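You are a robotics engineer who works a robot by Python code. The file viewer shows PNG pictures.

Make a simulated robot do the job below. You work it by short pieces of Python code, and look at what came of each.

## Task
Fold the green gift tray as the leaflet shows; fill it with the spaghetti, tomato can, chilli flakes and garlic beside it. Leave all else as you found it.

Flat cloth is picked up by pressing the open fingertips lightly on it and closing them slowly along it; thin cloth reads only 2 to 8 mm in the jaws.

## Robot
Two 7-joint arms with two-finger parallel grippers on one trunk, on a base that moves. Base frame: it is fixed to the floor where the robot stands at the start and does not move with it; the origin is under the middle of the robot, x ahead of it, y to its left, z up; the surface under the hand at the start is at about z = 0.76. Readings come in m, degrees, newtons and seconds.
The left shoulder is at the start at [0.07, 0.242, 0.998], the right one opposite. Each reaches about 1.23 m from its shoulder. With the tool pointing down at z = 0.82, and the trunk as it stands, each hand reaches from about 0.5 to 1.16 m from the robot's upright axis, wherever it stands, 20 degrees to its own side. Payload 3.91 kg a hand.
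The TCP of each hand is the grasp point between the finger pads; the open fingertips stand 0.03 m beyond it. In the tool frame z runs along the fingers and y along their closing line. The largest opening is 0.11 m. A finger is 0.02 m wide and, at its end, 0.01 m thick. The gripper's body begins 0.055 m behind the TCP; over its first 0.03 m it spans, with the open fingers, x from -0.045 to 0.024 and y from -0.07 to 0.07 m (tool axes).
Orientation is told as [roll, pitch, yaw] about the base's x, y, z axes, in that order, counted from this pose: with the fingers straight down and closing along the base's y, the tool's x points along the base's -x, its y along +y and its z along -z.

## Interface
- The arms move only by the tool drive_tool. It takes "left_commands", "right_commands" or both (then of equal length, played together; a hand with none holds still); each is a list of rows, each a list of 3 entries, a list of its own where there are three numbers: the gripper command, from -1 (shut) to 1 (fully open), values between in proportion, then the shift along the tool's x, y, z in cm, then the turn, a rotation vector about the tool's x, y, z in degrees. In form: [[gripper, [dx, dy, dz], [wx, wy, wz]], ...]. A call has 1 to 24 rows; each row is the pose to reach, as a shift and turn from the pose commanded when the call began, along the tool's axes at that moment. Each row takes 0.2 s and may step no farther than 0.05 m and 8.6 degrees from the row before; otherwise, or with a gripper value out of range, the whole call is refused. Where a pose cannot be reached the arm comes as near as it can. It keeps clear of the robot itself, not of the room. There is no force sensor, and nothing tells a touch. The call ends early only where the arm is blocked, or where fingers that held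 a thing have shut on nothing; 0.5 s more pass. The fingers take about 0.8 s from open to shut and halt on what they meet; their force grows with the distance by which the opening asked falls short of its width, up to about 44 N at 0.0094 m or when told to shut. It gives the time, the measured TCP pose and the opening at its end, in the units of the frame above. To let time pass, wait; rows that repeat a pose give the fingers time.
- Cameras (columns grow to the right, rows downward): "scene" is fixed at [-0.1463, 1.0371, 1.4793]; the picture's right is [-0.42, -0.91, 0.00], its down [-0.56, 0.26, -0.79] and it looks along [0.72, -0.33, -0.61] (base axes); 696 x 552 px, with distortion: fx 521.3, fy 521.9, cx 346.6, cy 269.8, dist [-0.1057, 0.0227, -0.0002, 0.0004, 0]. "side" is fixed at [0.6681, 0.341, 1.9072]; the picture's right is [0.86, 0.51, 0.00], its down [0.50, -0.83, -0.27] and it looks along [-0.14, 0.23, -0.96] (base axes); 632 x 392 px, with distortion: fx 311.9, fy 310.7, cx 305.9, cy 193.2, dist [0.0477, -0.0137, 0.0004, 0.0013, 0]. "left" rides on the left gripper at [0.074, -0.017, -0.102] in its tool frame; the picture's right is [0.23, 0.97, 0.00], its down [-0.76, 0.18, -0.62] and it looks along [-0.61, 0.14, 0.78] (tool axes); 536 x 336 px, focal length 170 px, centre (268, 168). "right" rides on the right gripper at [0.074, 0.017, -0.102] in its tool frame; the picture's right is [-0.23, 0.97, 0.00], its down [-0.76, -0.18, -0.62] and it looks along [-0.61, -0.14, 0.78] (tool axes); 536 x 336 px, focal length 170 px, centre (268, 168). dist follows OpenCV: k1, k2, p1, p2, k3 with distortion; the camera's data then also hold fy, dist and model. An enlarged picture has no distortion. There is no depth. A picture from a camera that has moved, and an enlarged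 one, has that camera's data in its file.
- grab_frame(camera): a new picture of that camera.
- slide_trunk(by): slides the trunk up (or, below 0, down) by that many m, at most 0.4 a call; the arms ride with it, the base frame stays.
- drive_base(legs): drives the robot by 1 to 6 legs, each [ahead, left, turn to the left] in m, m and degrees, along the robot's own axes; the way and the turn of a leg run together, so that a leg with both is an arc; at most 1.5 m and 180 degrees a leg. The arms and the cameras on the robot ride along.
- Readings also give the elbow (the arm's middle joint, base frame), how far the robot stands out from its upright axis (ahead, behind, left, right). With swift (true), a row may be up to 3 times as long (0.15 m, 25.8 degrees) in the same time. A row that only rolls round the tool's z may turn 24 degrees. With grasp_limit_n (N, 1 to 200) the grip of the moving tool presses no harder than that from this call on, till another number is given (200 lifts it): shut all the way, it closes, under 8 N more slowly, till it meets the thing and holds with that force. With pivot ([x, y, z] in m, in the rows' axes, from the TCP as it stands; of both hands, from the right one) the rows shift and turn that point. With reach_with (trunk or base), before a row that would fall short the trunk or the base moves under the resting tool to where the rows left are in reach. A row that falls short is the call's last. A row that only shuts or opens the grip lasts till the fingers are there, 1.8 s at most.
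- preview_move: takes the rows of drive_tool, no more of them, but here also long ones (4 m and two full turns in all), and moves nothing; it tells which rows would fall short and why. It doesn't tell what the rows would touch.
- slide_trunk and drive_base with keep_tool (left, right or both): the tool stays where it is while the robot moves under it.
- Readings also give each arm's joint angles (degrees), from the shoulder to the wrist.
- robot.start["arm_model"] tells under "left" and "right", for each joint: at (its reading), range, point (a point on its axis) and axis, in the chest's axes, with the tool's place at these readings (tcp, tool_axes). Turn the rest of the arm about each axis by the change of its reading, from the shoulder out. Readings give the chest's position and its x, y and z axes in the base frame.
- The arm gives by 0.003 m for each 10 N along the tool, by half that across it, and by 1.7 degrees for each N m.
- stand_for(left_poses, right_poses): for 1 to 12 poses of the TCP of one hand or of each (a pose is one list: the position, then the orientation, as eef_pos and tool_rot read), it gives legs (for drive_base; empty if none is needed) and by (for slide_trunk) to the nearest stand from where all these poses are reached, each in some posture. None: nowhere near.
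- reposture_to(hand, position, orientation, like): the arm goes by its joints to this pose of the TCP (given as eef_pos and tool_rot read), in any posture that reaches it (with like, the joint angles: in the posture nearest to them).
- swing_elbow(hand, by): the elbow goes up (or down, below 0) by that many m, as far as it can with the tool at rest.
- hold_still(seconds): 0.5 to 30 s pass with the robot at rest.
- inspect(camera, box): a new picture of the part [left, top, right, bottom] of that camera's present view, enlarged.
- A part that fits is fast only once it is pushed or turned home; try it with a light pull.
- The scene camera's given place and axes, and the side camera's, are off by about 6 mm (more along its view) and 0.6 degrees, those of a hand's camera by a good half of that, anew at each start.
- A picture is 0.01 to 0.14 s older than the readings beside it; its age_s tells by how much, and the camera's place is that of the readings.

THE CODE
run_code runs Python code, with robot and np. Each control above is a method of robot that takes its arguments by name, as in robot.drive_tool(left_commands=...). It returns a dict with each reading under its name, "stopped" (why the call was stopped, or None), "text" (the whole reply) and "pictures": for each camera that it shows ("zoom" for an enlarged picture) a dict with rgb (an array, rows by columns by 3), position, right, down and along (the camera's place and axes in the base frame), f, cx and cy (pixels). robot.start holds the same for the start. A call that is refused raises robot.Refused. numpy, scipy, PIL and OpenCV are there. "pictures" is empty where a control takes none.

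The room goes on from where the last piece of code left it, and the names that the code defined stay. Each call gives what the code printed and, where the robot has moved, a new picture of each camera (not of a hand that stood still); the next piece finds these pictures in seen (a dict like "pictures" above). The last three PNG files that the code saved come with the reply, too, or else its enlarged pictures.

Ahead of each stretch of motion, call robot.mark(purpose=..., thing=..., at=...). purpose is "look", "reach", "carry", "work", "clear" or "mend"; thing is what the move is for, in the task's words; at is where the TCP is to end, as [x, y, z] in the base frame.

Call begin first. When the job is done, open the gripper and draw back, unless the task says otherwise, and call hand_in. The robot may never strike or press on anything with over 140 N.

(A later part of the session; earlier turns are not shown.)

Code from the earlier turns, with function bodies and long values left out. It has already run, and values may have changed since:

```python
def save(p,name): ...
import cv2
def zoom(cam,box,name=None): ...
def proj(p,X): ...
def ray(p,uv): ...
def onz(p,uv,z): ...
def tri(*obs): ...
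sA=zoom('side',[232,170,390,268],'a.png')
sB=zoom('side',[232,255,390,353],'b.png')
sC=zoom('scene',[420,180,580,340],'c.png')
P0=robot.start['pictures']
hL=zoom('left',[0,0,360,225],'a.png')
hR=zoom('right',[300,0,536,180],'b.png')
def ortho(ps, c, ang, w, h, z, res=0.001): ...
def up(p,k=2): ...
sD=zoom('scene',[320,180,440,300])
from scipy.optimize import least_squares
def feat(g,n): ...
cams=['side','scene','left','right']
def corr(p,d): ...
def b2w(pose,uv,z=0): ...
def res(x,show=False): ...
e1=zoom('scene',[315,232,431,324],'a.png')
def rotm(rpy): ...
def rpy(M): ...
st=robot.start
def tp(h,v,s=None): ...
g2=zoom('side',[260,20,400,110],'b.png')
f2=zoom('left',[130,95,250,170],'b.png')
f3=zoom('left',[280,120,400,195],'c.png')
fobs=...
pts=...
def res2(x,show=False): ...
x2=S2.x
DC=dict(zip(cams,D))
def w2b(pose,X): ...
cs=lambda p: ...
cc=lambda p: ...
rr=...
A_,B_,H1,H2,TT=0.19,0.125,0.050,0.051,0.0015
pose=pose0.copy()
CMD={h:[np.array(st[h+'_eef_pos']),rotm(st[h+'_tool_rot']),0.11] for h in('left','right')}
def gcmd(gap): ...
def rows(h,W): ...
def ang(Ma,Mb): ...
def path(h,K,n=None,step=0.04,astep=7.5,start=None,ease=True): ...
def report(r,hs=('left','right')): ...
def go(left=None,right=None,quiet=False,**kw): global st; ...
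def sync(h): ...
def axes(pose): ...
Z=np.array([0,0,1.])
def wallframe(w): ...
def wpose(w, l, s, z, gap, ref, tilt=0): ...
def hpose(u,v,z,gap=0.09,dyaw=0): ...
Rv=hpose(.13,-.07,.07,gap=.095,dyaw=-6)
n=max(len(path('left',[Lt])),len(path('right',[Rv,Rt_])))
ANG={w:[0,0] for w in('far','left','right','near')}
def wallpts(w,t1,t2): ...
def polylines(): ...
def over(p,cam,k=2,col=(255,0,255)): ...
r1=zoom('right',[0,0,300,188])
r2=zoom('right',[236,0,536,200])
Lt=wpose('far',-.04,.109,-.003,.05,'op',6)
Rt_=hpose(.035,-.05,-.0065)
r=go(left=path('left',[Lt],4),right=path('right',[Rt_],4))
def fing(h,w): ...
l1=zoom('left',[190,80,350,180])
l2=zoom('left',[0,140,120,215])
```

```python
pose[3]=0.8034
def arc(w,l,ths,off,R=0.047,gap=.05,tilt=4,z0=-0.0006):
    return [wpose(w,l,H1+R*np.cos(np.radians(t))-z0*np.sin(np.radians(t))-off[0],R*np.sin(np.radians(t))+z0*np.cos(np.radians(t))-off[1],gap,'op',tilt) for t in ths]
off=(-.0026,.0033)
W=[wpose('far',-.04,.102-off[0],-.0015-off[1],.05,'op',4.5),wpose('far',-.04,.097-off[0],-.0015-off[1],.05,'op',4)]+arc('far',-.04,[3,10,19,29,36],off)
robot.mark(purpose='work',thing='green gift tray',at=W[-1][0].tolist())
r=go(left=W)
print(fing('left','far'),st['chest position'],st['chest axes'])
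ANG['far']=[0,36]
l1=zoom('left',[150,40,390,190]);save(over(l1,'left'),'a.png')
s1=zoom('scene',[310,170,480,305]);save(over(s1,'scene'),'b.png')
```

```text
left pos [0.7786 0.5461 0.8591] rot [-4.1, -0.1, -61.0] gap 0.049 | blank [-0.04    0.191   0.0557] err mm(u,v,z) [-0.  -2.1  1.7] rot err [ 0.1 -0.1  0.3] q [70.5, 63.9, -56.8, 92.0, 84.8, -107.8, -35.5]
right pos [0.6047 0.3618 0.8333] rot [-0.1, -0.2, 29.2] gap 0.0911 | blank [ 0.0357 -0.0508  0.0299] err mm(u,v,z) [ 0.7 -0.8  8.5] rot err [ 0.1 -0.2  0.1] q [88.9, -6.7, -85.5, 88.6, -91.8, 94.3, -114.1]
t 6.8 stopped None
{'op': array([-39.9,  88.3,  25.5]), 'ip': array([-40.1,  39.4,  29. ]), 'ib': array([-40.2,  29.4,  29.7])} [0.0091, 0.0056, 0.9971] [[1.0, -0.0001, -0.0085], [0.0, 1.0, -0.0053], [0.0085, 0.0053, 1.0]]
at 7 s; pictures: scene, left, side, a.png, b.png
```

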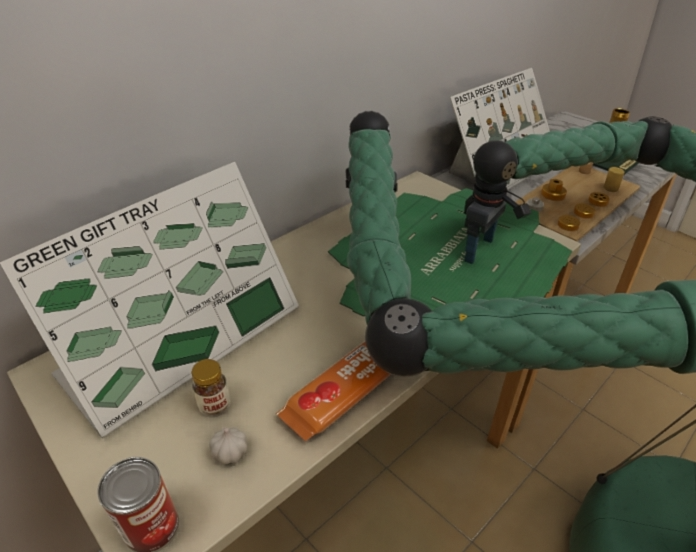

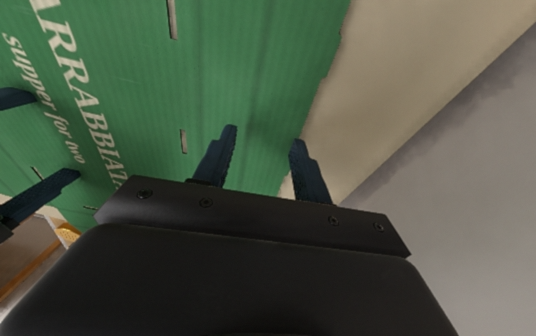

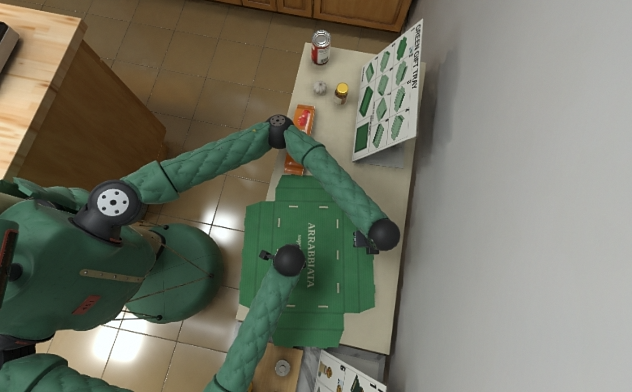

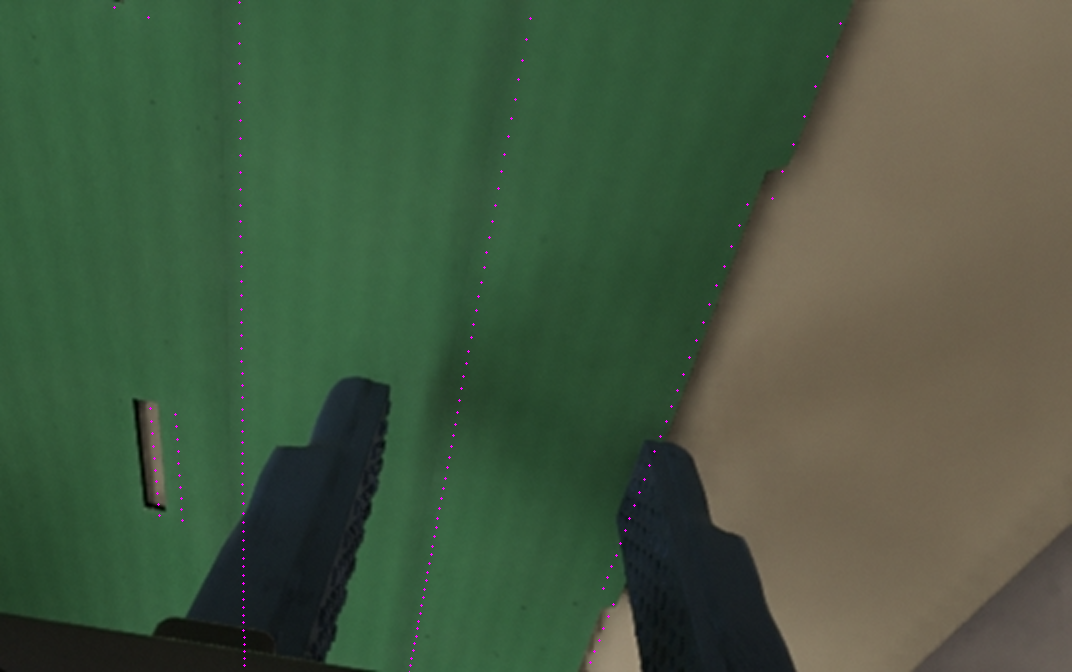

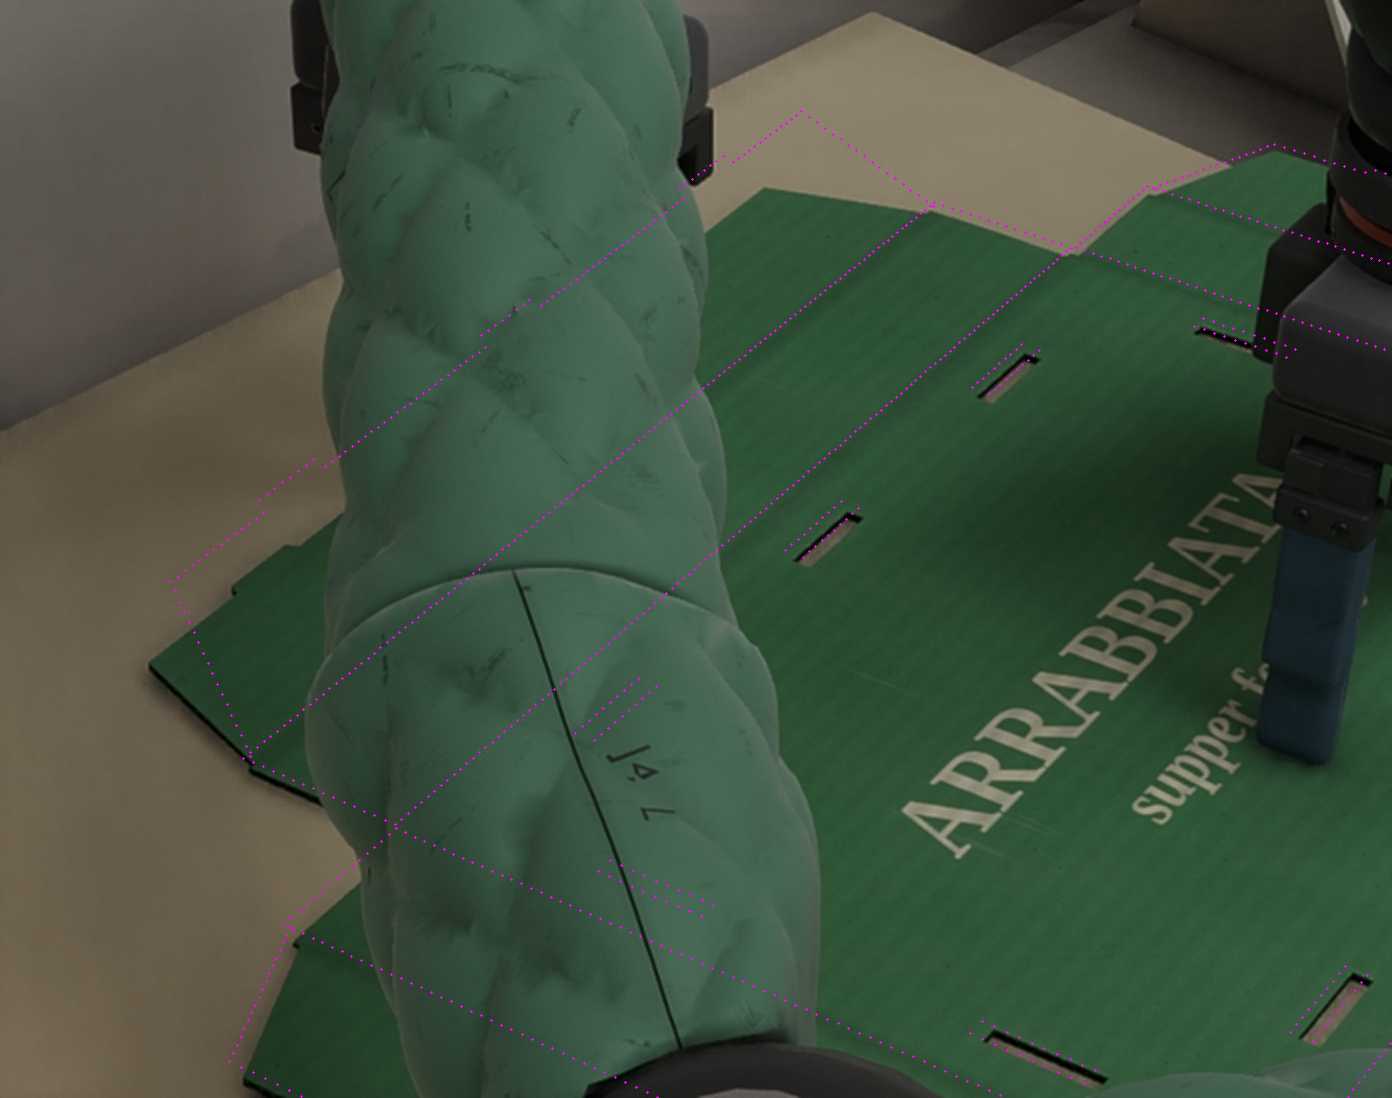

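```python
from scipy.ndimage import map_coordinates, gaussian_filter
GE=dict(A=.19,B=.125,H1=.05,H2=.051,d=.019,sw=.003,sl=.0158,pl=.1105,ps=.055,tab=.0035,ch=.021)
def outline(g,walls):
    # segments (p,q,outward normal) in blank coordinates, top surface
    S=[]
    for w in('far','left','right','near'):
        O=np.array({'far':(0,1),'near':(0,-1),'left':(-1,0),'right':(1,0)}[w],float); lng=w in('far','near'); L=np.array((1.,0) if lng else (0,1.))
        c=O*(g['B'] if lng else g['A']); a=(g['A'] if lng else g['B'])-.0015
        tabs=[-g['pl'],0,g['pl']] if lng else [-g['ps'],g['ps']]
        P=lambda l,s:c+L*l+O*s
        if w not in walls: continue
        for t in tabs:
            for sg in(1,-1):
                S.append((P(t-g['sl']*.85,-g['d']+sg*g['sw']),P(t+g['sl']*.85,-g['d']+sg*g['sw']),-sg*O,6))
                S.append((P(t+sg*g['sl'],-g['d']-.001),P(t+sg*g['sl'],-g['d']+.001),-sg*L,2))
        if walls[w]=='slots': continue
        E=g['H1']+g['H2']
        for t in tabs: S.append((P(t-.01,E+g['tab']),P(t+.01,E+g['tab']),O,3))
        ends=[-a+.004]+tabs+[a-.004]
        for x,y in zip(ends,ends[1:]): S.append((P(x+.021,E),P(y-.021,E),O,5))
        for sg in(1,-1):
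            S.append((P(sg*a,.008),P(sg*a,g['H1']-.006),sg*L,5))
            S.append((P(sg*(a-.002-(g['ch']-.002)*.15),g['H1']+g['H2']*.15),P(sg*(a-.002-(g['ch']-.002)*.85),g['H1']+g['H2']*.85),sg*L*.937+O*.35,5))
    X=[];N=[];T=[]
    for p,q,n,k in S:
        for f in np.linspace(0,1,k): X.append(p+f*(q-p));N.append(n);T.append((q-p)/np.linalg.norm(q-p))
    return np.array(X),np.array(N),np.array(T)
def b2wN(ps,X):
    U,V=axes(ps); return np.array([ps[0],ps[1],ps[3]])+X[:,:1]*U+X[:,1:2]*V
def findedges(p,cam,ps,g,walls,rng=.003):
    q=corr(p,DC[cam]); X,N,T=outline(g,walls); W=b2wN(ps,X)
    a=proj(q,W); t=proj(q,b2wN(ps,X+T*.001))-a; nn=proj(q,b2wN(ps,X+N*.001))-a
    im=p['rgb'].astype(float); H,Wd=im.shape[:2]; out=[]
    for i in range(len(X)):
        if (W[i]-q['position'])@q['along']<.03: continue
        n=np.array([t[i,1],-t[i,0]]);n/=np.linalg.norm(n); n*=np.sign(n@nn[i]); sc=n@nn[i]
        if sc<.5: continue
        R=max(3,rng*1000*sc)+3; ds=np.arange(-R,R,.25); pts=a[i]+ds[:,None]*n
        if pts.min()<1 or pts[:,0].max()>Wd-2 or pts[:,1].max()>H-2: continue
        c=np.stack([map_coordinates(im[...,k],[pts[:,1],pts[:,0]],order=1) for k in range(3)],1)
        gr=c[:,1]-.5*(c[:,0]+c[:,2]); g0=gr[:6].mean()
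        if g0/(c[:6,1].mean()+1)<.3: continue
        j=np.argmax(gr<.55*g0)
        if j<6 or j>len(ds)-6 or gr[j:j+10].min()>.35*g0: continue
        d=np.interp(-.55*g0,-gr[j-1:j+1],ds[j-1:j+1]); out.append((i,*(a[i]+d*n),*n,sc))
    return np.array(out).reshape(-1,6)
ALL={w:'flat' for w in('far','left','right','near')}
now=[('left',zoom('left',b)) for b in([0,0,200,125],[150,0,350,125],[40,100,200,215],[220,100,340,200])]+[('right',zoom('right',b)) for b in([0,0,220,180],[150,0,370,140],[336,0,536,125],[380,110,536,230])]+[('side',zoom('side',b)) for b in([232,170,390,268],[232,255,390,353])]+[('scene',s1),('scene',zoom('scene',[420,180,580,340]))]
old=[('side',sA),('side',sB),('scene',sC),('scene',sD),('scene',e1),('left',hL),('left',f2),('left',f3),('right',hR),('right',r1),('right',r2)]+[('right',p) for p in rr]
keys=list(GE); pA=pose.copy(); pB=pose.copy()
for it in range(4):
    E=[[(c,p,findedges(p,c,ps,GE,ALL,.004 if it<2 else .002)) for c,p in S_] for S_,ps in((old,pA),(now,pB))]
    def rf(x,show=False):
        g=dict(zip(keys,x[6:17]));D=x[17:41].reshape(4,6);X=outline(g,ALL)[0];r=[]
        for k in range(2):
            W=b2wN(np.r_[x[3*k:3*k+3],.8034],X)
            for c,p,e in E[k]:
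                if len(e):
                    d=((proj(corr(p,D[cams.index(c)]),W[e[:,0].astype(int)])-e[:,1:3])*e[:,3:5]).sum(1)/e[:,5]; r+=list(d/.3)
                    if show: print(k,c,len(e),round(float(np.median(np.abs(d))),2),end=' | ')
        for c,p,h,(a,b),uv in fobs: r+=list((proj(corr(p,D[cams.index(c)]),tp(h,(a*.01,b*.0555,.03),robot.start))-uv)/2)
        for Xi,o in zip(x[41:].reshape(-1,3),pts.values()):
            for c,p,uv in o: r+=list((proj(corr(p,D[cams.index(c)]),Xi)-uv)/1.)
        for i in range(4):
            s=1 if i<2 else .55; r+=list(D[i,:3]/(np.array([.004,.004,.008])*s))+list(D[i,3:]/np.radians(.4*s))
        return np.array(r)
    xx=np.r_[pA[:3],pB[:3],[GE[k] for k in keys],np.concatenate([DC[c] for c in cams]),x2[40:]]
    xx=least_squares(rf,xx,x_scale='jac',loss='soft_l1',max_nfev=30).x
    pA[:3]=xx[:3];pB[:3]=xx[3:6];GE=dict(zip(keys,xx[6:17]));DC=dict(zip(cams,xx[17:41].reshape(4,6)))
rf(xx,True);print();print(pA,pB,w2b(pA,np.r_[pB[:2],.8034])*1000);print({k:round(float(v),4) for k,v in GE.items()});print(xx[17:41].reshape(4,6));ITEMS=dict(zip(pts,xx[41:].reshape(-1,3)));print(ITEMS)
```

```text
0 side 171 0.09 | 0 side 167 0.1 | 0 scene 195 0.14 | 0 scene 53 0.12 | 0 scene 37 0.14 | 0 left 126 0.35 | 0 left 18 0.31 | 0 left 19 0.25 | 0 right 89 0.24 | 0 right 58 0.4 | 0 right 56 0.29 | 0 right 7 0.27 | 0 right 11 0.14 | 0 right 16 0.1 | 0 right 22 0.15 | 0 right 18 0.12 | 0 right 22 0.1 | 1 left 11 0.1 | 1 left 19 1.2 | 1 left 38 0.33 | 1 left 8 1.58 | 1 right 39 0.44 | 1 right 23 0.39 | 1 right 9 0.52 | 1 right 23 0.91 | 1 side 139 0.12 | 1 side 129 0.1 | 1 scene 121 0.15 | 1 scene 176 0.12 | 
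[ 0.6299  0.4182 28.8516  0.8034] [ 0.6281  0.4173 29.2548  0.8034] [-0.0579 -2.0042  0.    ]
{'A': 0.1889, 'B': 0.1241, 'H1': 0.0503, 'H2': 0.0512, 'd': 0.0194, 'sw': 0.0029, 'sl': 0.0158, 'pl': 0.1097, 'ps': 0.0548, 'tab': 0.0036, 'ch': 0.0211}
[[ 0.0033 -0.0013  0.0007 -0.0035 -0.0016  0.01  ]
 [-0.0032 -0.0063  0.0056  0.0075 -0.0009 -0.0018]
 [ 0.003   0.0021 -0.0052  0.0027 -0.0001  0.0061]
 [ 0.0036 -0.0014  0.0015  0.0102 -0.0003  0.0004]]
{'can': array([0.2654, 1.1373, 0.9081]), 'jar': array([0.4331, 1.0059, 0.8856]), 'garlic': array([0.337 , 1.0058, 0.8556]), 'lf1': array([0.4357, 1.1832, 0.8072]), 'lf2': array([0.5988, 0.7982, 0.804 ])}
at 7 s; pictures: 062_zoom.png, 063_zoom.png, 064_zoom.png
```

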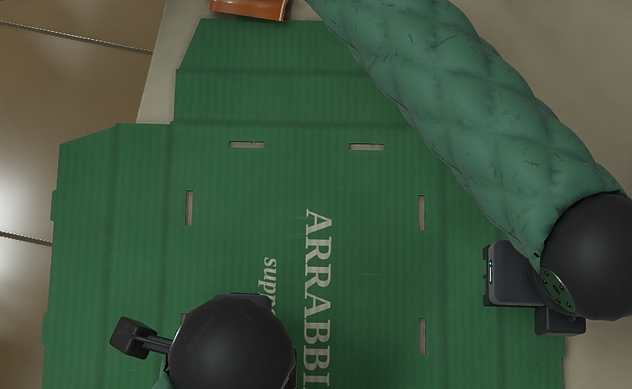

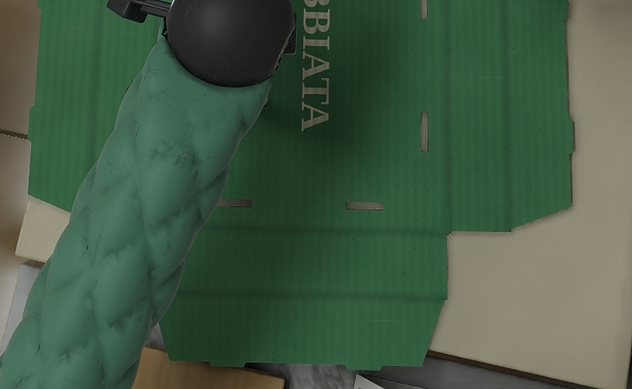

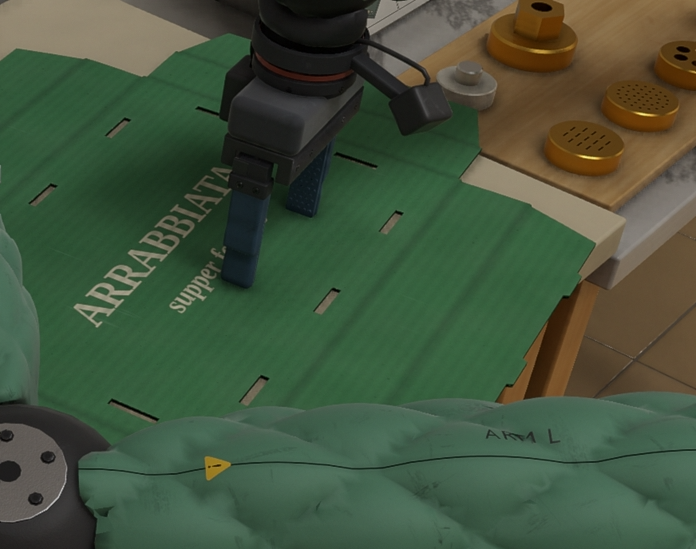

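```python
pose=pB.copy(); A_,B_,H1,H2=GE['A'],GE['B'],GE['H1'],GE['H2']
w1=zoom('side',[370,0,470,100],'a.png')
w2=zoom('scene',[560,60,696,200],'b.png')
X,e=tri((cc(sC),(585,141)),(cs(sB),(77,392))); print('die',X,e,w2b(pose,X))
sG=zoom('side',[215,300,365,392],'c.png')
```

```text
die [0.6296 0.0532 0.7888] [4.692728755687589e-05, 4.692728755690854e-05] [ 0.3184 -0.1766 -0.0146]
at 7 s; pictures: a.png, b.png, c.png
```

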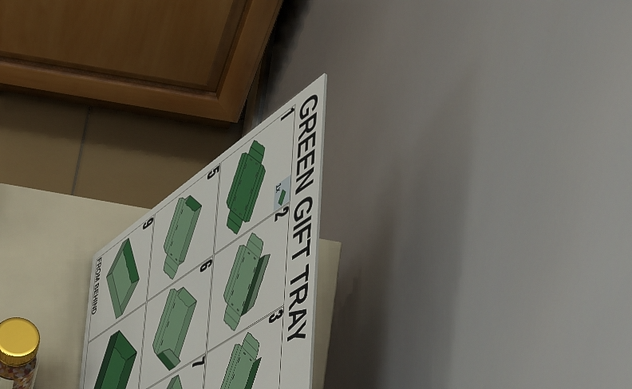

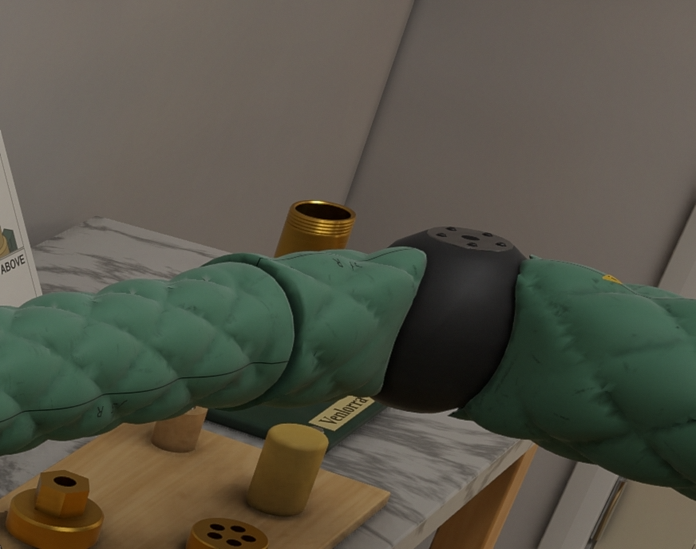

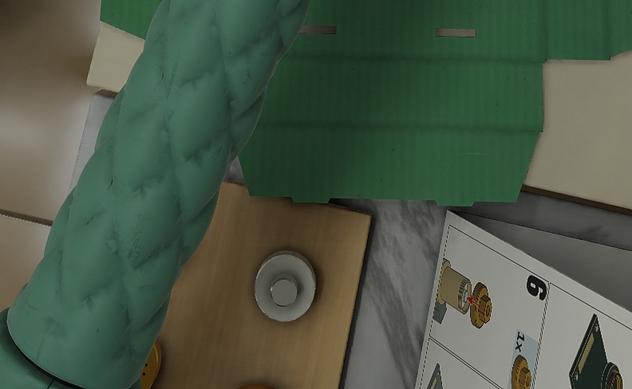

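```python
ZT=0.8004
c1=onz(cs(w1),(341,241),ZT); c2=onz(cs(g2),(208,96),ZT); c3=onz(cs(sG),(86,86),ZT); c4=onz(cc(s1),(437,6),ZT)
print('corners',c1,c2,c3,c4)
tdir=(c3-c2)/np.linalg.norm(c3-c2); tn=np.array([-tdir[1],tdir[0],0]); print(tdir,tn,np.degrees(np.arctan2(tn[1],tn[0])))
dep=lambda X:float((np.array(X)-c3)@tn)
print('far edge',dep(c1),dep(c4),'wall foot',dep(onz(cs(w1),(243,135),0)),dep(onz(cs(w1),(249,100),0)))
print('blank centre depth',dep(b2w(pose,(0,0))),w2b(pose,c3))
print('leaflet top',tri((cs(w1),(324,74)),(cc(P0['scene']),(1,263))),tri((cs(P0['side']),(416,137)),(cc(P0['scene']),(235,163))))
```

```text
corners [0.6526 1.3342 0.8004] [0.1748 1.1709 0.8004] [0.5302 0.1152 0.8004] [1.0066 0.279  0.8004]
[ 0.3191 -0.9477  0.    ] [0.9477 0.3191 0.    ] 18.60576626621468
far edge 0.5049401290356164 0.5037282311260967 wall foot 0.5186132699513604 0.5195686623775928
blank centre depth 0.1891540206010958 [ 0.2157 -0.233  -0.003 ]
leaflet top (array([0.5759, 1.2403, 1.0636]), [0.0003002726781569531, 0.00030027267815681746]) (array([0.7401, 0.8543, 1.0603]), [0.0005662146697475539, 0.0005662146697474053])
at 7 s; pictures: none, as the robot has not moved
```

```python
U,V=axes(pose)
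p0,M0,g0=CMD['right']
fr=[.03,.13,.3,.5,.7,.87,.97,1]
W=[[p0-V*.10*f+Z*.002,M0,g0] for f in fr]
robot.mark(purpose='work',thing='green gift tray',at=W[-1][0].tolist())
r=go(right=W)
def fitpose(views,ps,walls,rngs=(.008,.005,.002,.002)):
    ps=np.array(ps,float); X=outline(GE,walls)[0]
    for rng in rngs:
        E=[(corr(p,DC[c]),findedges(p,c,ps,GE,walls,rng)) for c,p in views]
        def f(x):
            W=b2wN(np.r_[x,ps[3]],X)
            return np.concatenate([((proj(q,W[e[:,0].astype(int)])-e[:,1:3])*e[:,3:5]).sum(1)/e[:,5] for q,e in E if len(e)])/.3
        S=least_squares(f,ps[:3],x_scale=[.001,.001,.2],loss='cauchy'); ps[:3]=S.x
    print('fit',ps,len(S.fun),np.median(np.abs(S.fun))*.3)
    return ps
vs=[('side',zoom('side',b)) for b in([205,170,363,268],[205,255,363,353])]
ps=pose.copy(); ps[:2]-=V[:2]*.098
ps=fitpose(vs,ps,ALL); print(w2b(pose,np.r_[ps[:2],ps[3]]))
```

```text
left pos [0.7791 0.5461 0.8592] rot [-4.2, -0.1, -61.0] gap 0.049 | blank [-0.0386  0.1947  0.0558] err mm(u,v,z) [ 0.2 -1.7  1.8] rot err [ 0.2 -0.1  0.3] q [70.5, 63.9, -56.8, 92.0, 84.8, -107.8, -35.6]
right pos [0.5177 0.3128 0.8332] rot [-0.1, -0.3, 29.2] gap 0.0912 | blank [ 0.0372 -0.1474  0.0298] err mm(u,v,z) [ 0.9 -0.7  6.4] rot err [ 0.1 -0.3  0.1] q [88.7, -2.6, -85.5, 103.3, -91.2, 94.6, -103.3]
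t 8.9 stopped None
fit [ 0.5455  0.3708 28.4367  0.8034] 296 0.09398071648175137
[ 0.0002 -0.0948  0.    ]
at 9 s; pictures: scene, right, side, 069_zoom.png, 070_zoom.png
```

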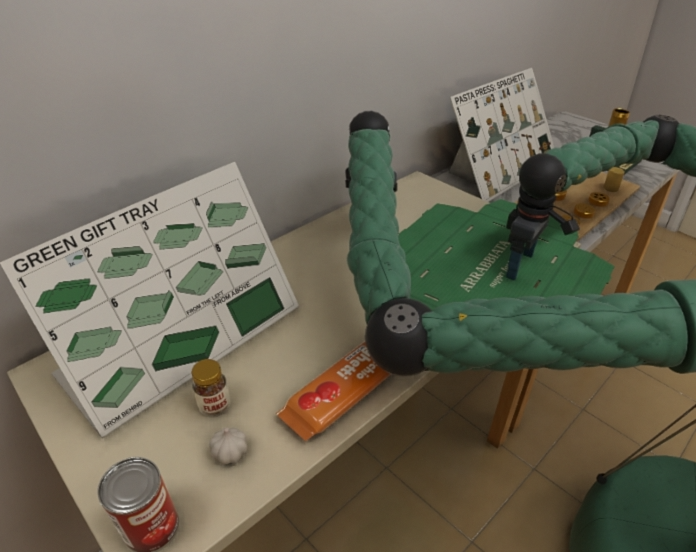

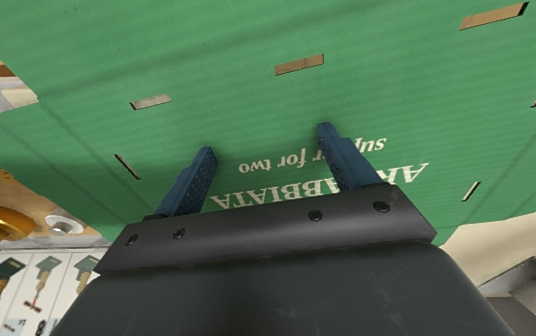

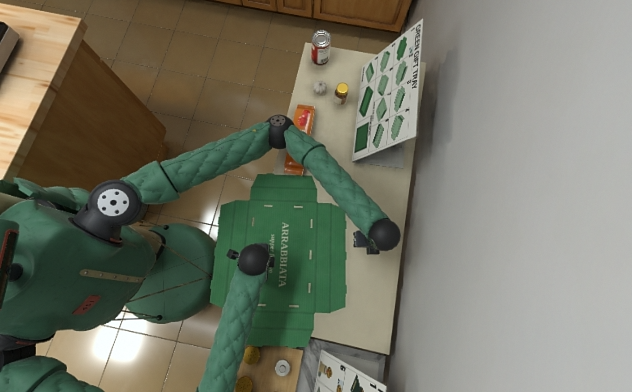

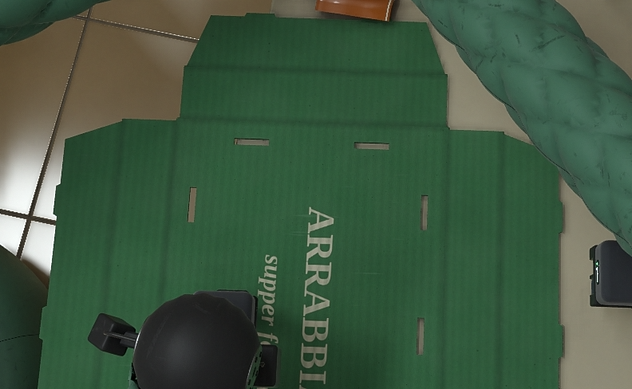

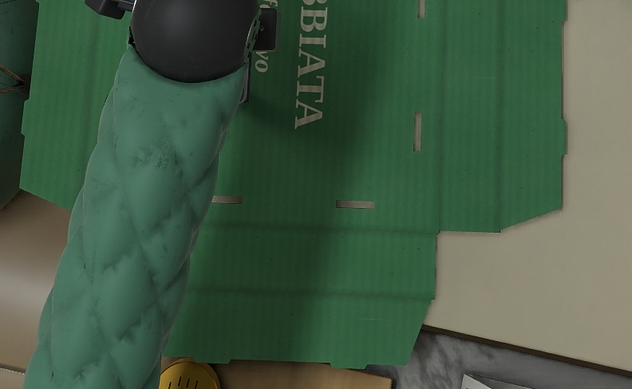

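```python
vr=[('right',zoom('right',b)) for b in([0,0,220,180],[150,0,370,140],[336,0,536,125],[380,110,536,230])]
vl=[('left',zoom('left',b)) for b in([0,0,200,125],[100,0,300,125],[20,100,220,225])]
vc=[('scene',zoom('scene',[390,180,620,330]))]
for v in(vr,vl,vc,vs):
    q=fitpose(v,ps,ALL,(.004,.003,.002)); print(w2b(ps,np.r_[q[:2],q[3]])*1000)
pose=ps.copy(); ANG['far']=[0,0]
save(over(vs[0][1],'side'),'a.png');save(over(vc[0][1],'scene'),'b.png');save(over(seen['right'],'right'),'c.png')
print(st['text'])
```

```text
fit [ 0.544   0.3701 28.4652  0.8034] 102 0.13077514118941225
[-0.0403 -1.704   0.    ]
fit [ 0.5441  0.3706 28.3837  0.8034] 59 0.2689243616513248
[-0.4296 -1.3023  0.    ]
fit [ 0.5454  0.3708 28.4723  0.8034] 186 0.1464621750543503
[ 0.046  -0.0864  0.    ]
fit [ 0.5455  0.3708 28.4366  0.8034] 296 0.09394958794023166
[-0.  0.  0.]
time_s: 8.9
left_eef_pos: [0.7791, 0.5461, 0.8592]
left_tool_rot: [-4.2, -0.1, -61.0]
left_finger_gap: 0.049
left_joint angles: [70.5, 63.9, -56.8, 92.0, 84.8, -107.8, -35.6]
left_elbow: [0.3273, 0.7148, 0.9297]
right_eef_pos: [0.5177, 0.3128, 0.8332]
right_tool_rot: [-0.1, -0.3, 29.2]
right_finger_gap: 0.0912
right_joint angles: [88.7, -2.6, -85.5, 103.3, -91.2, 94.6, -103.3]
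right_elbow: [0.6092, -0.1809, 0.9888]
right joints allow a turn about the tool's z of: [280.0, -60.0]
trunk travel left (down, up): [-0.443, 0.497]
robot x, y, heading: [-0.0001, 0.0017, 0.2]
stands out: [0.85, 0.27, 0.809, 0.309]
chest position: [0.0097, 0.0057, 0.9972]
chest axes: [[1.0, -0.0001, -0.0091], [0.0001, 1.0, -0.0053], [0.0091, 0.0053, 0.9999]]
at 9 s; pictures: a.png, b.png, c.png
```

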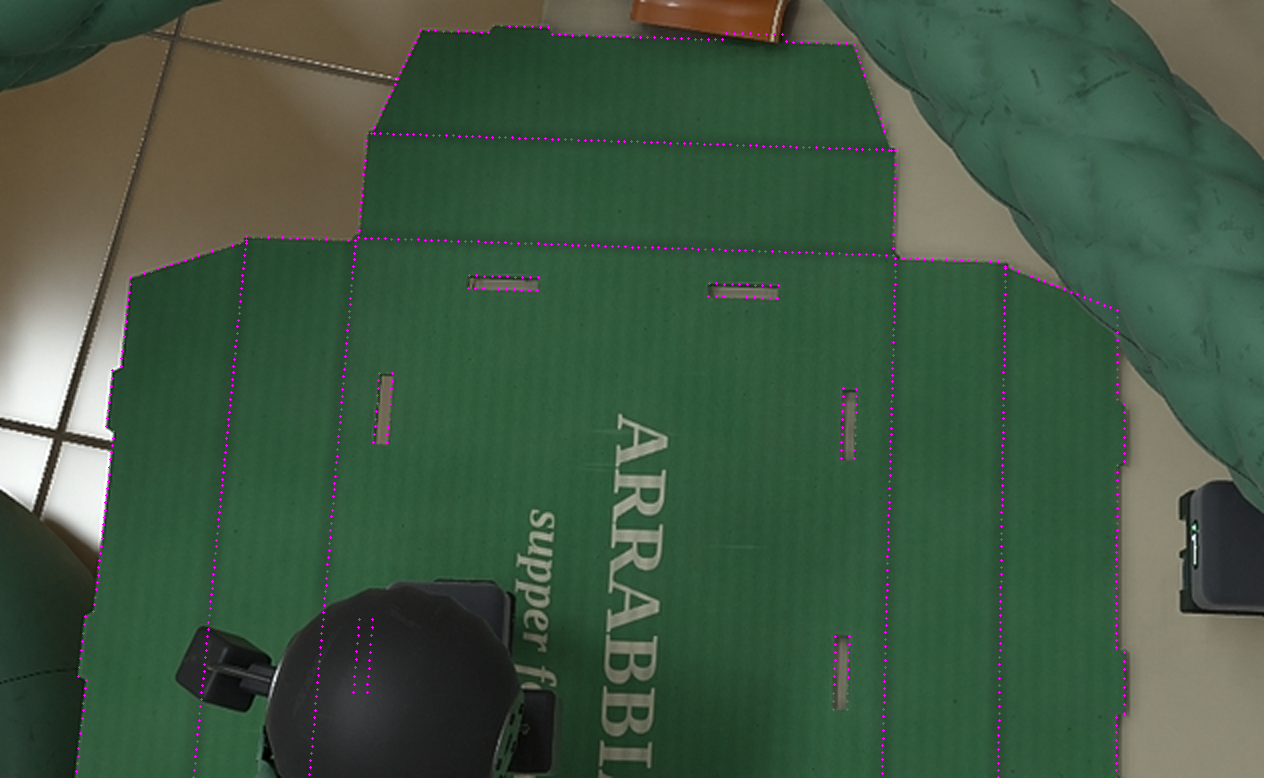

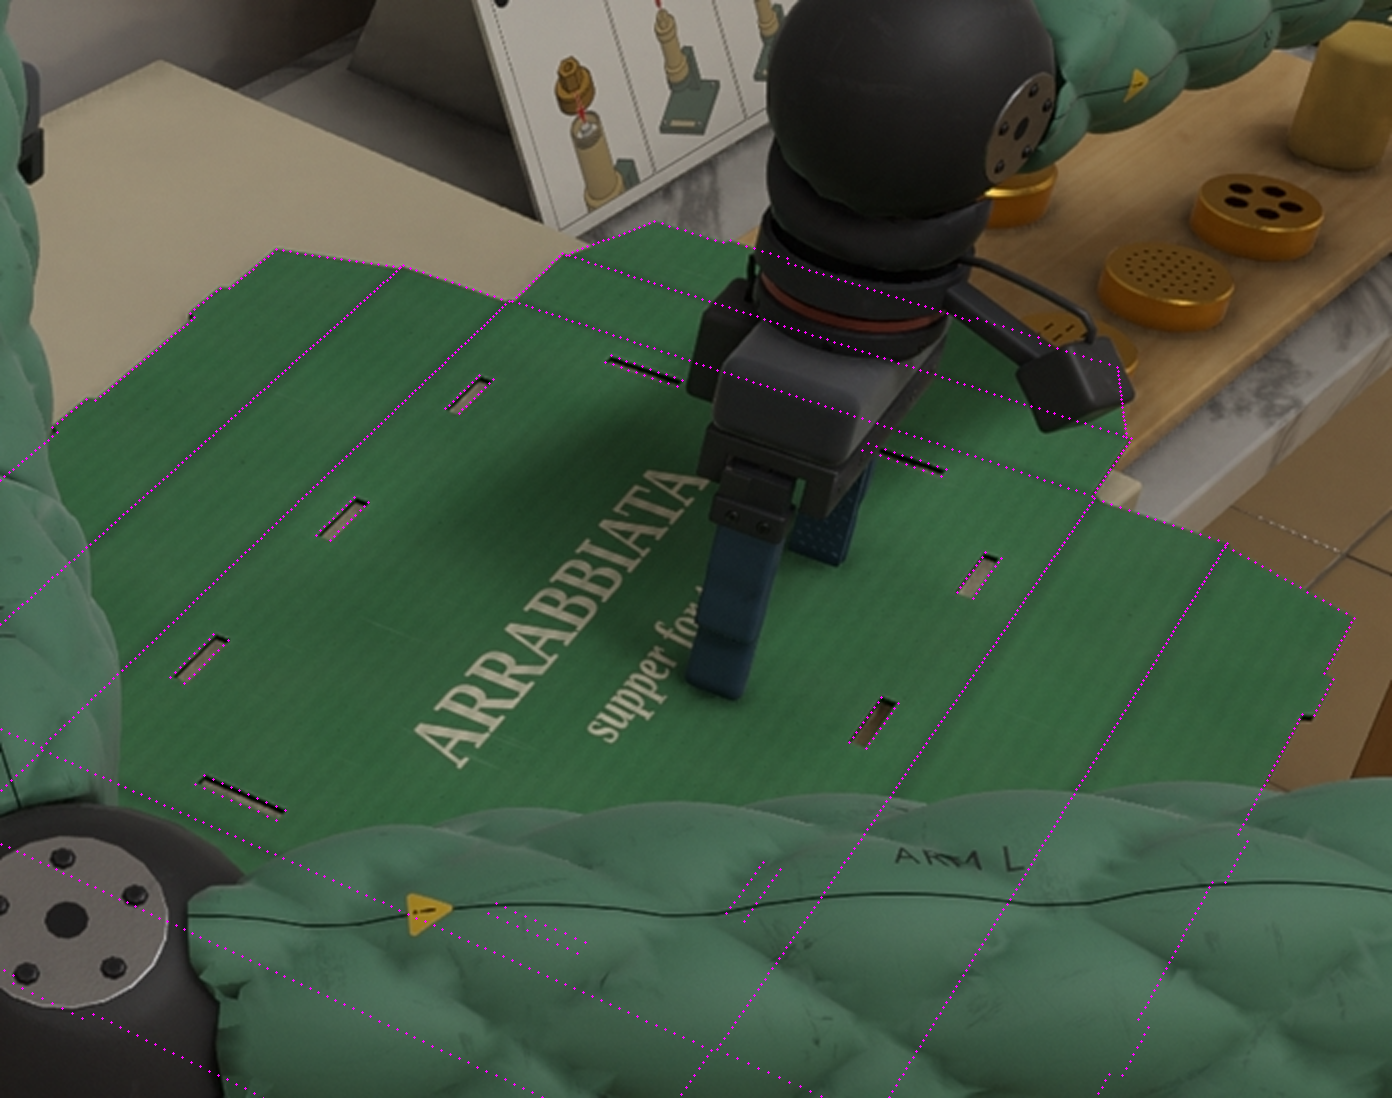

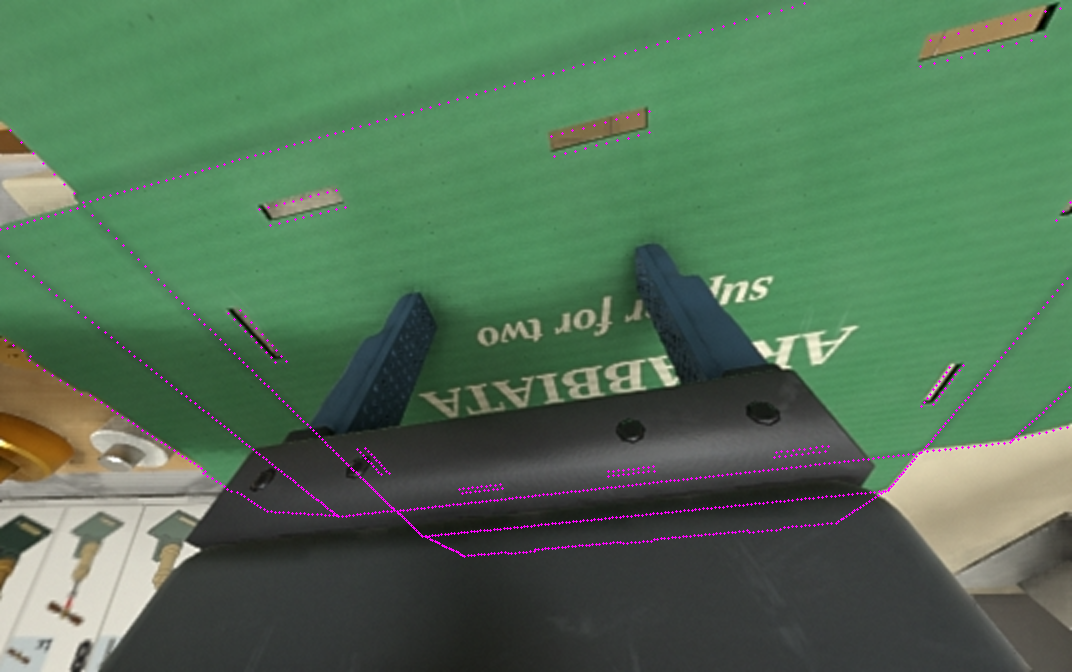

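```python
pose=np.array([0.5441,0.3703,28.44,0.8034])
Lt=wpose('far',-.04,.114,.012,0,'ib',38)
Lv=wpose('far',-.04,.128,.024,.02,'ib',20)
a=w2b(pose,CMD['right'][0])
KR=[hpose(a[0],a[1]-.002,.005,dyaw=.8),hpose(.02,-.092,.014,dyaw=.4),hpose(.005,-.133,.006)]
WR=path('right',KR,6)+[hpose(.005,-.134,z) for z in(0,-.003,-.0055)]
WL=path('left',[Lv,Lt],9)
print(robot.preview_move(left_commands=rows('left',WL),right_commands=rows('right',WR))['text'])
print([round(dep(w[0]-w[1][:,2]*.19)+.05,3) for w in WL])
```

```text
every row is in reach
[0.444, 0.456, 0.467, 0.477, 0.487, 0.496, 0.504, 0.511, 0.514]
at 9 s; pictures: scene, side
```

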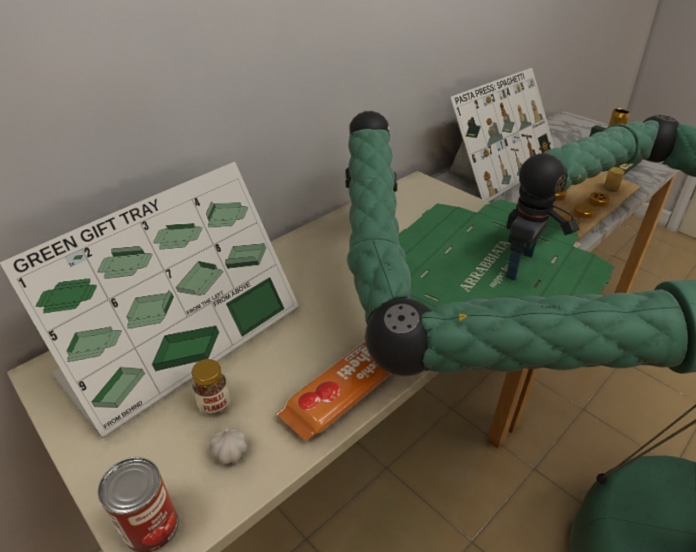

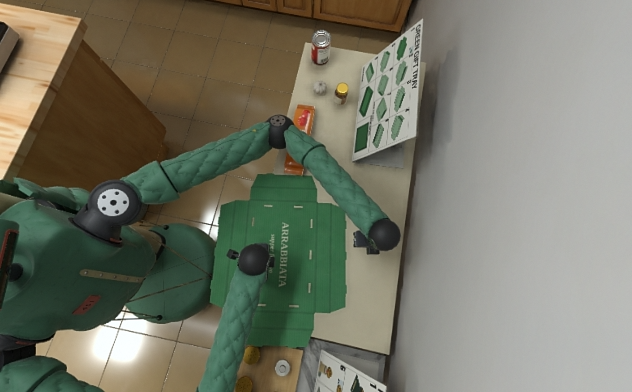

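```python
Lt=wpose('far',-.04,.114,.011,0,'ib',31)
WL=path('left',[Lv,Lt],9)
print([round(dep(w[0]-w[1][:,2]*.19)+.05,3) for w in WL])
robot.mark(purpose='work',thing='green gift tray',at=WR[-1][0].tolist())
r=go(left=WL,right=WR)
print(fing('left','far'),st['left_elbow'])
s1=zoom('scene',[340,160,520,305],'a.png')
l1=zoom('left',[130,40,370,190],'b.png')
```

```text
[0.444, 0.453, 0.462, 0.47, 0.478, 0.484, 0.489, 0.492, 0.492]
left pos [0.7532 0.5307 0.8352] rot [-30.8, 0.0, -61.5] gap 0.0001 | blank [-0.0415  0.2603  0.0318] err mm(u,v,z) [-1.5 -1.9  1.7] rot err [-0.2 -0.  -0.1] q [80.9, 62.4, -75.3, 83.1, 109.6, -115.1, -34.8]
right pos [0.4283 0.3013 0.832 ] rot [-0.3, -0.2, 28.7] gap 0.0911 | blank [ 0.0055 -0.1347  0.0286] err mm(u,v,z) [ 0.5 -0.7  4.1] rot err [ 0.3 -0.2 -0.3] q [88.7, -4.3, -85.5, 112.3, -90.3, 95.0, -92.2]
t 11.2 stopped None
{'op': array([-41.4, 120.8,   7.5]), 'ip': array([-41.4, 120.7,   7.6]), 'ib': array([-41.4, 112.1,  12.7])} [0.3499, 0.7043, 0.9606]
at 11 s; pictures: scene, right, left, side, a.png, b.png
```

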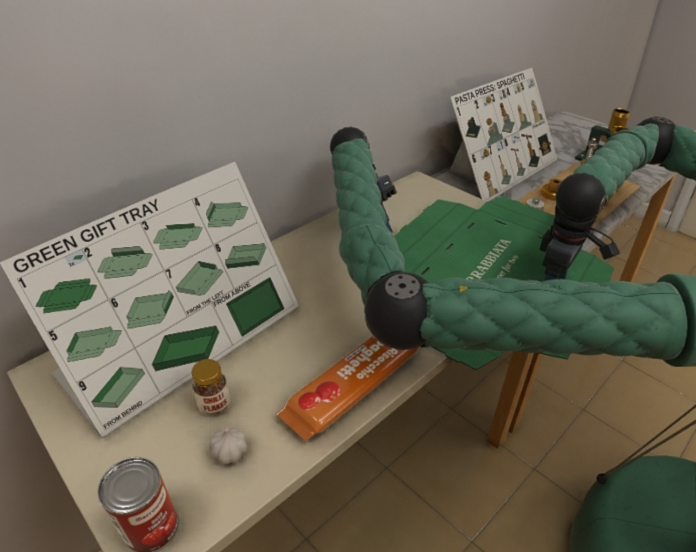

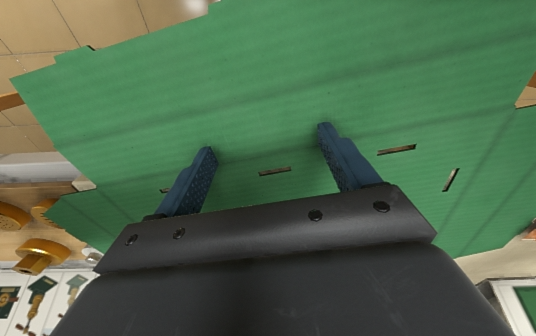

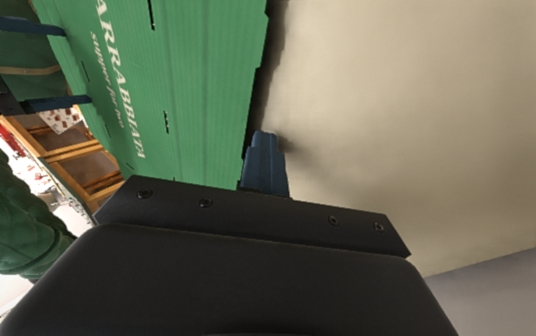

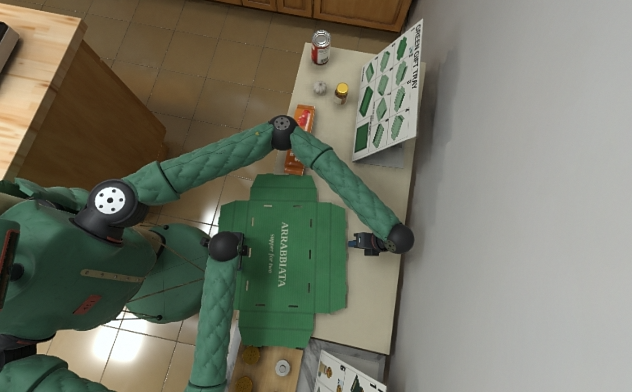

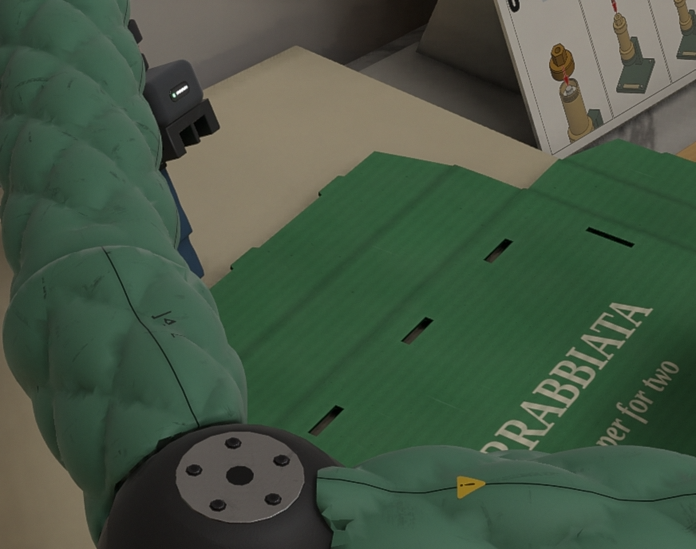

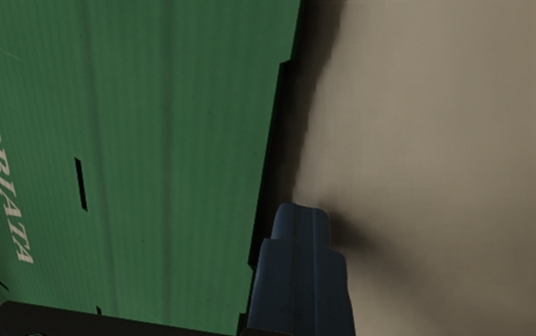

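```python
def wl(w,X):
    c,O,L,_=wallframe(w); X=np.array(X)-c; return np.round(np.array([X@L,X@O,X[2]])*1000,1)
def onplane(p,uv,P,n):
    o,d=ray(p,uv); return o+d*((P-o)@n)/(d@n)
c,O,L,_=wallframe('far'); cl=lambda p:corr(p,DC['left']); cr=lambda p:corr(p,DC['right'])
print(wl('far',onplane(cc(s1),(375,151),c+L*.1665,L)))
print(wl('far',onplane(cl(l1),(281,62),c-L*.0947,L)),wl('far',onplane(cl(l1),(249,263),c-L*.015,L)))
print(wl('far',onplane(cl(l1),(281,62),c+O*.1015,O)),wl('far',onplane(cl(l1),(249,263),c+O*.1015,O)))
for uv in[(278,206),(272,238),(263,238),(258,265),(326,210),(331,247),(343,252)]:
    X=onplane(cl(l1),uv,tp('left',(.009,0,0),st),rotm(st['left_tool_rot'])[:,0]); print(uv,rotm(st['left_tool_rot']).T@(X-st['left_eef_pos']))
```

```text
[166.5 100.4  14.8]
[-94.7  99.6   8.8] [-15.  102.9  13.7]
[-95.2 101.5  11.7] [-13.1 101.5  11.6]
(278, 206) [ 0.009  -0.011   0.0241]
(272, 238) [ 0.009  -0.0116  0.0008]
(263, 238) [ 0.009  -0.0145 -0.0002]
(258, 265) [ 0.009  -0.0146 -0.0154]
(326, 210) [0.009  0.0078 0.0289]
(331, 247) [0.009  0.0084 0.0023]
(343, 252) [0.009  0.0125 0.0006]
at 11 s; pictures: none, as the robot has not moved
```

```python
WR=[hpose(.005,-.134,-.0076)]
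WL=[wpose('far',-.04,s,z,0,'ib',t) for s,z,t in[(.113,.0105,31),(.109,.010,32.5),(.101,.010,35),(.094,.0105,37.5),(.092,.0107,38)]]
print([round(dep(w[0]-w[1][:,2]*.19)+.05,3) for w in WL])
robot.mark(purpose='reach',thing='green gift tray',at=WL[-1][0].tolist())
r=go(left=WL,right=WR)
print(fing('left','far'),st['left_elbow'])
s1=zoom('scene',[340,160,520,305],'a.png')
l1=zoom('left',[130,40,370,190],'b.png')
```

```text
[0.491, 0.492, 0.492, 0.492, 0.492]
left pos [0.7364 0.5211 0.8328] rot [-38.1, 0.2, -61.5] gap 0.0001 | blank [-0.041   0.2409  0.0294] err mm(u,v,z) [-1.  -1.6  2.7] rot err [ 0.1  0.1 -0.2] q [86.0, 62.8, -84.7, 82.9, 118.1, -115.2, -34.2]
right pos [0.4275 0.3008 0.8315] rot [-0.5, -0.3, 28.8] gap 0.0908 | blank [ 0.0056 -0.1356  0.0281] err mm(u,v,z) [ 0.6 -1.6  5.7] rot err [ 0.5 -0.3 -0.4] q [88.2, -4.4, -85.5, 112.3, -90.8, 95.4, -92.1]
t 12.7 stopped None
{'op': array([-41.1,  98.3,   7.3]), 'ip': array([-41.1,  98.2,   7.3]), 'ib': array([-41.1,  90.4,  13.5])} [0.3489, 0.7039, 0.9813]
at 13 s; pictures: scene, left, side, a.png, b.png
```

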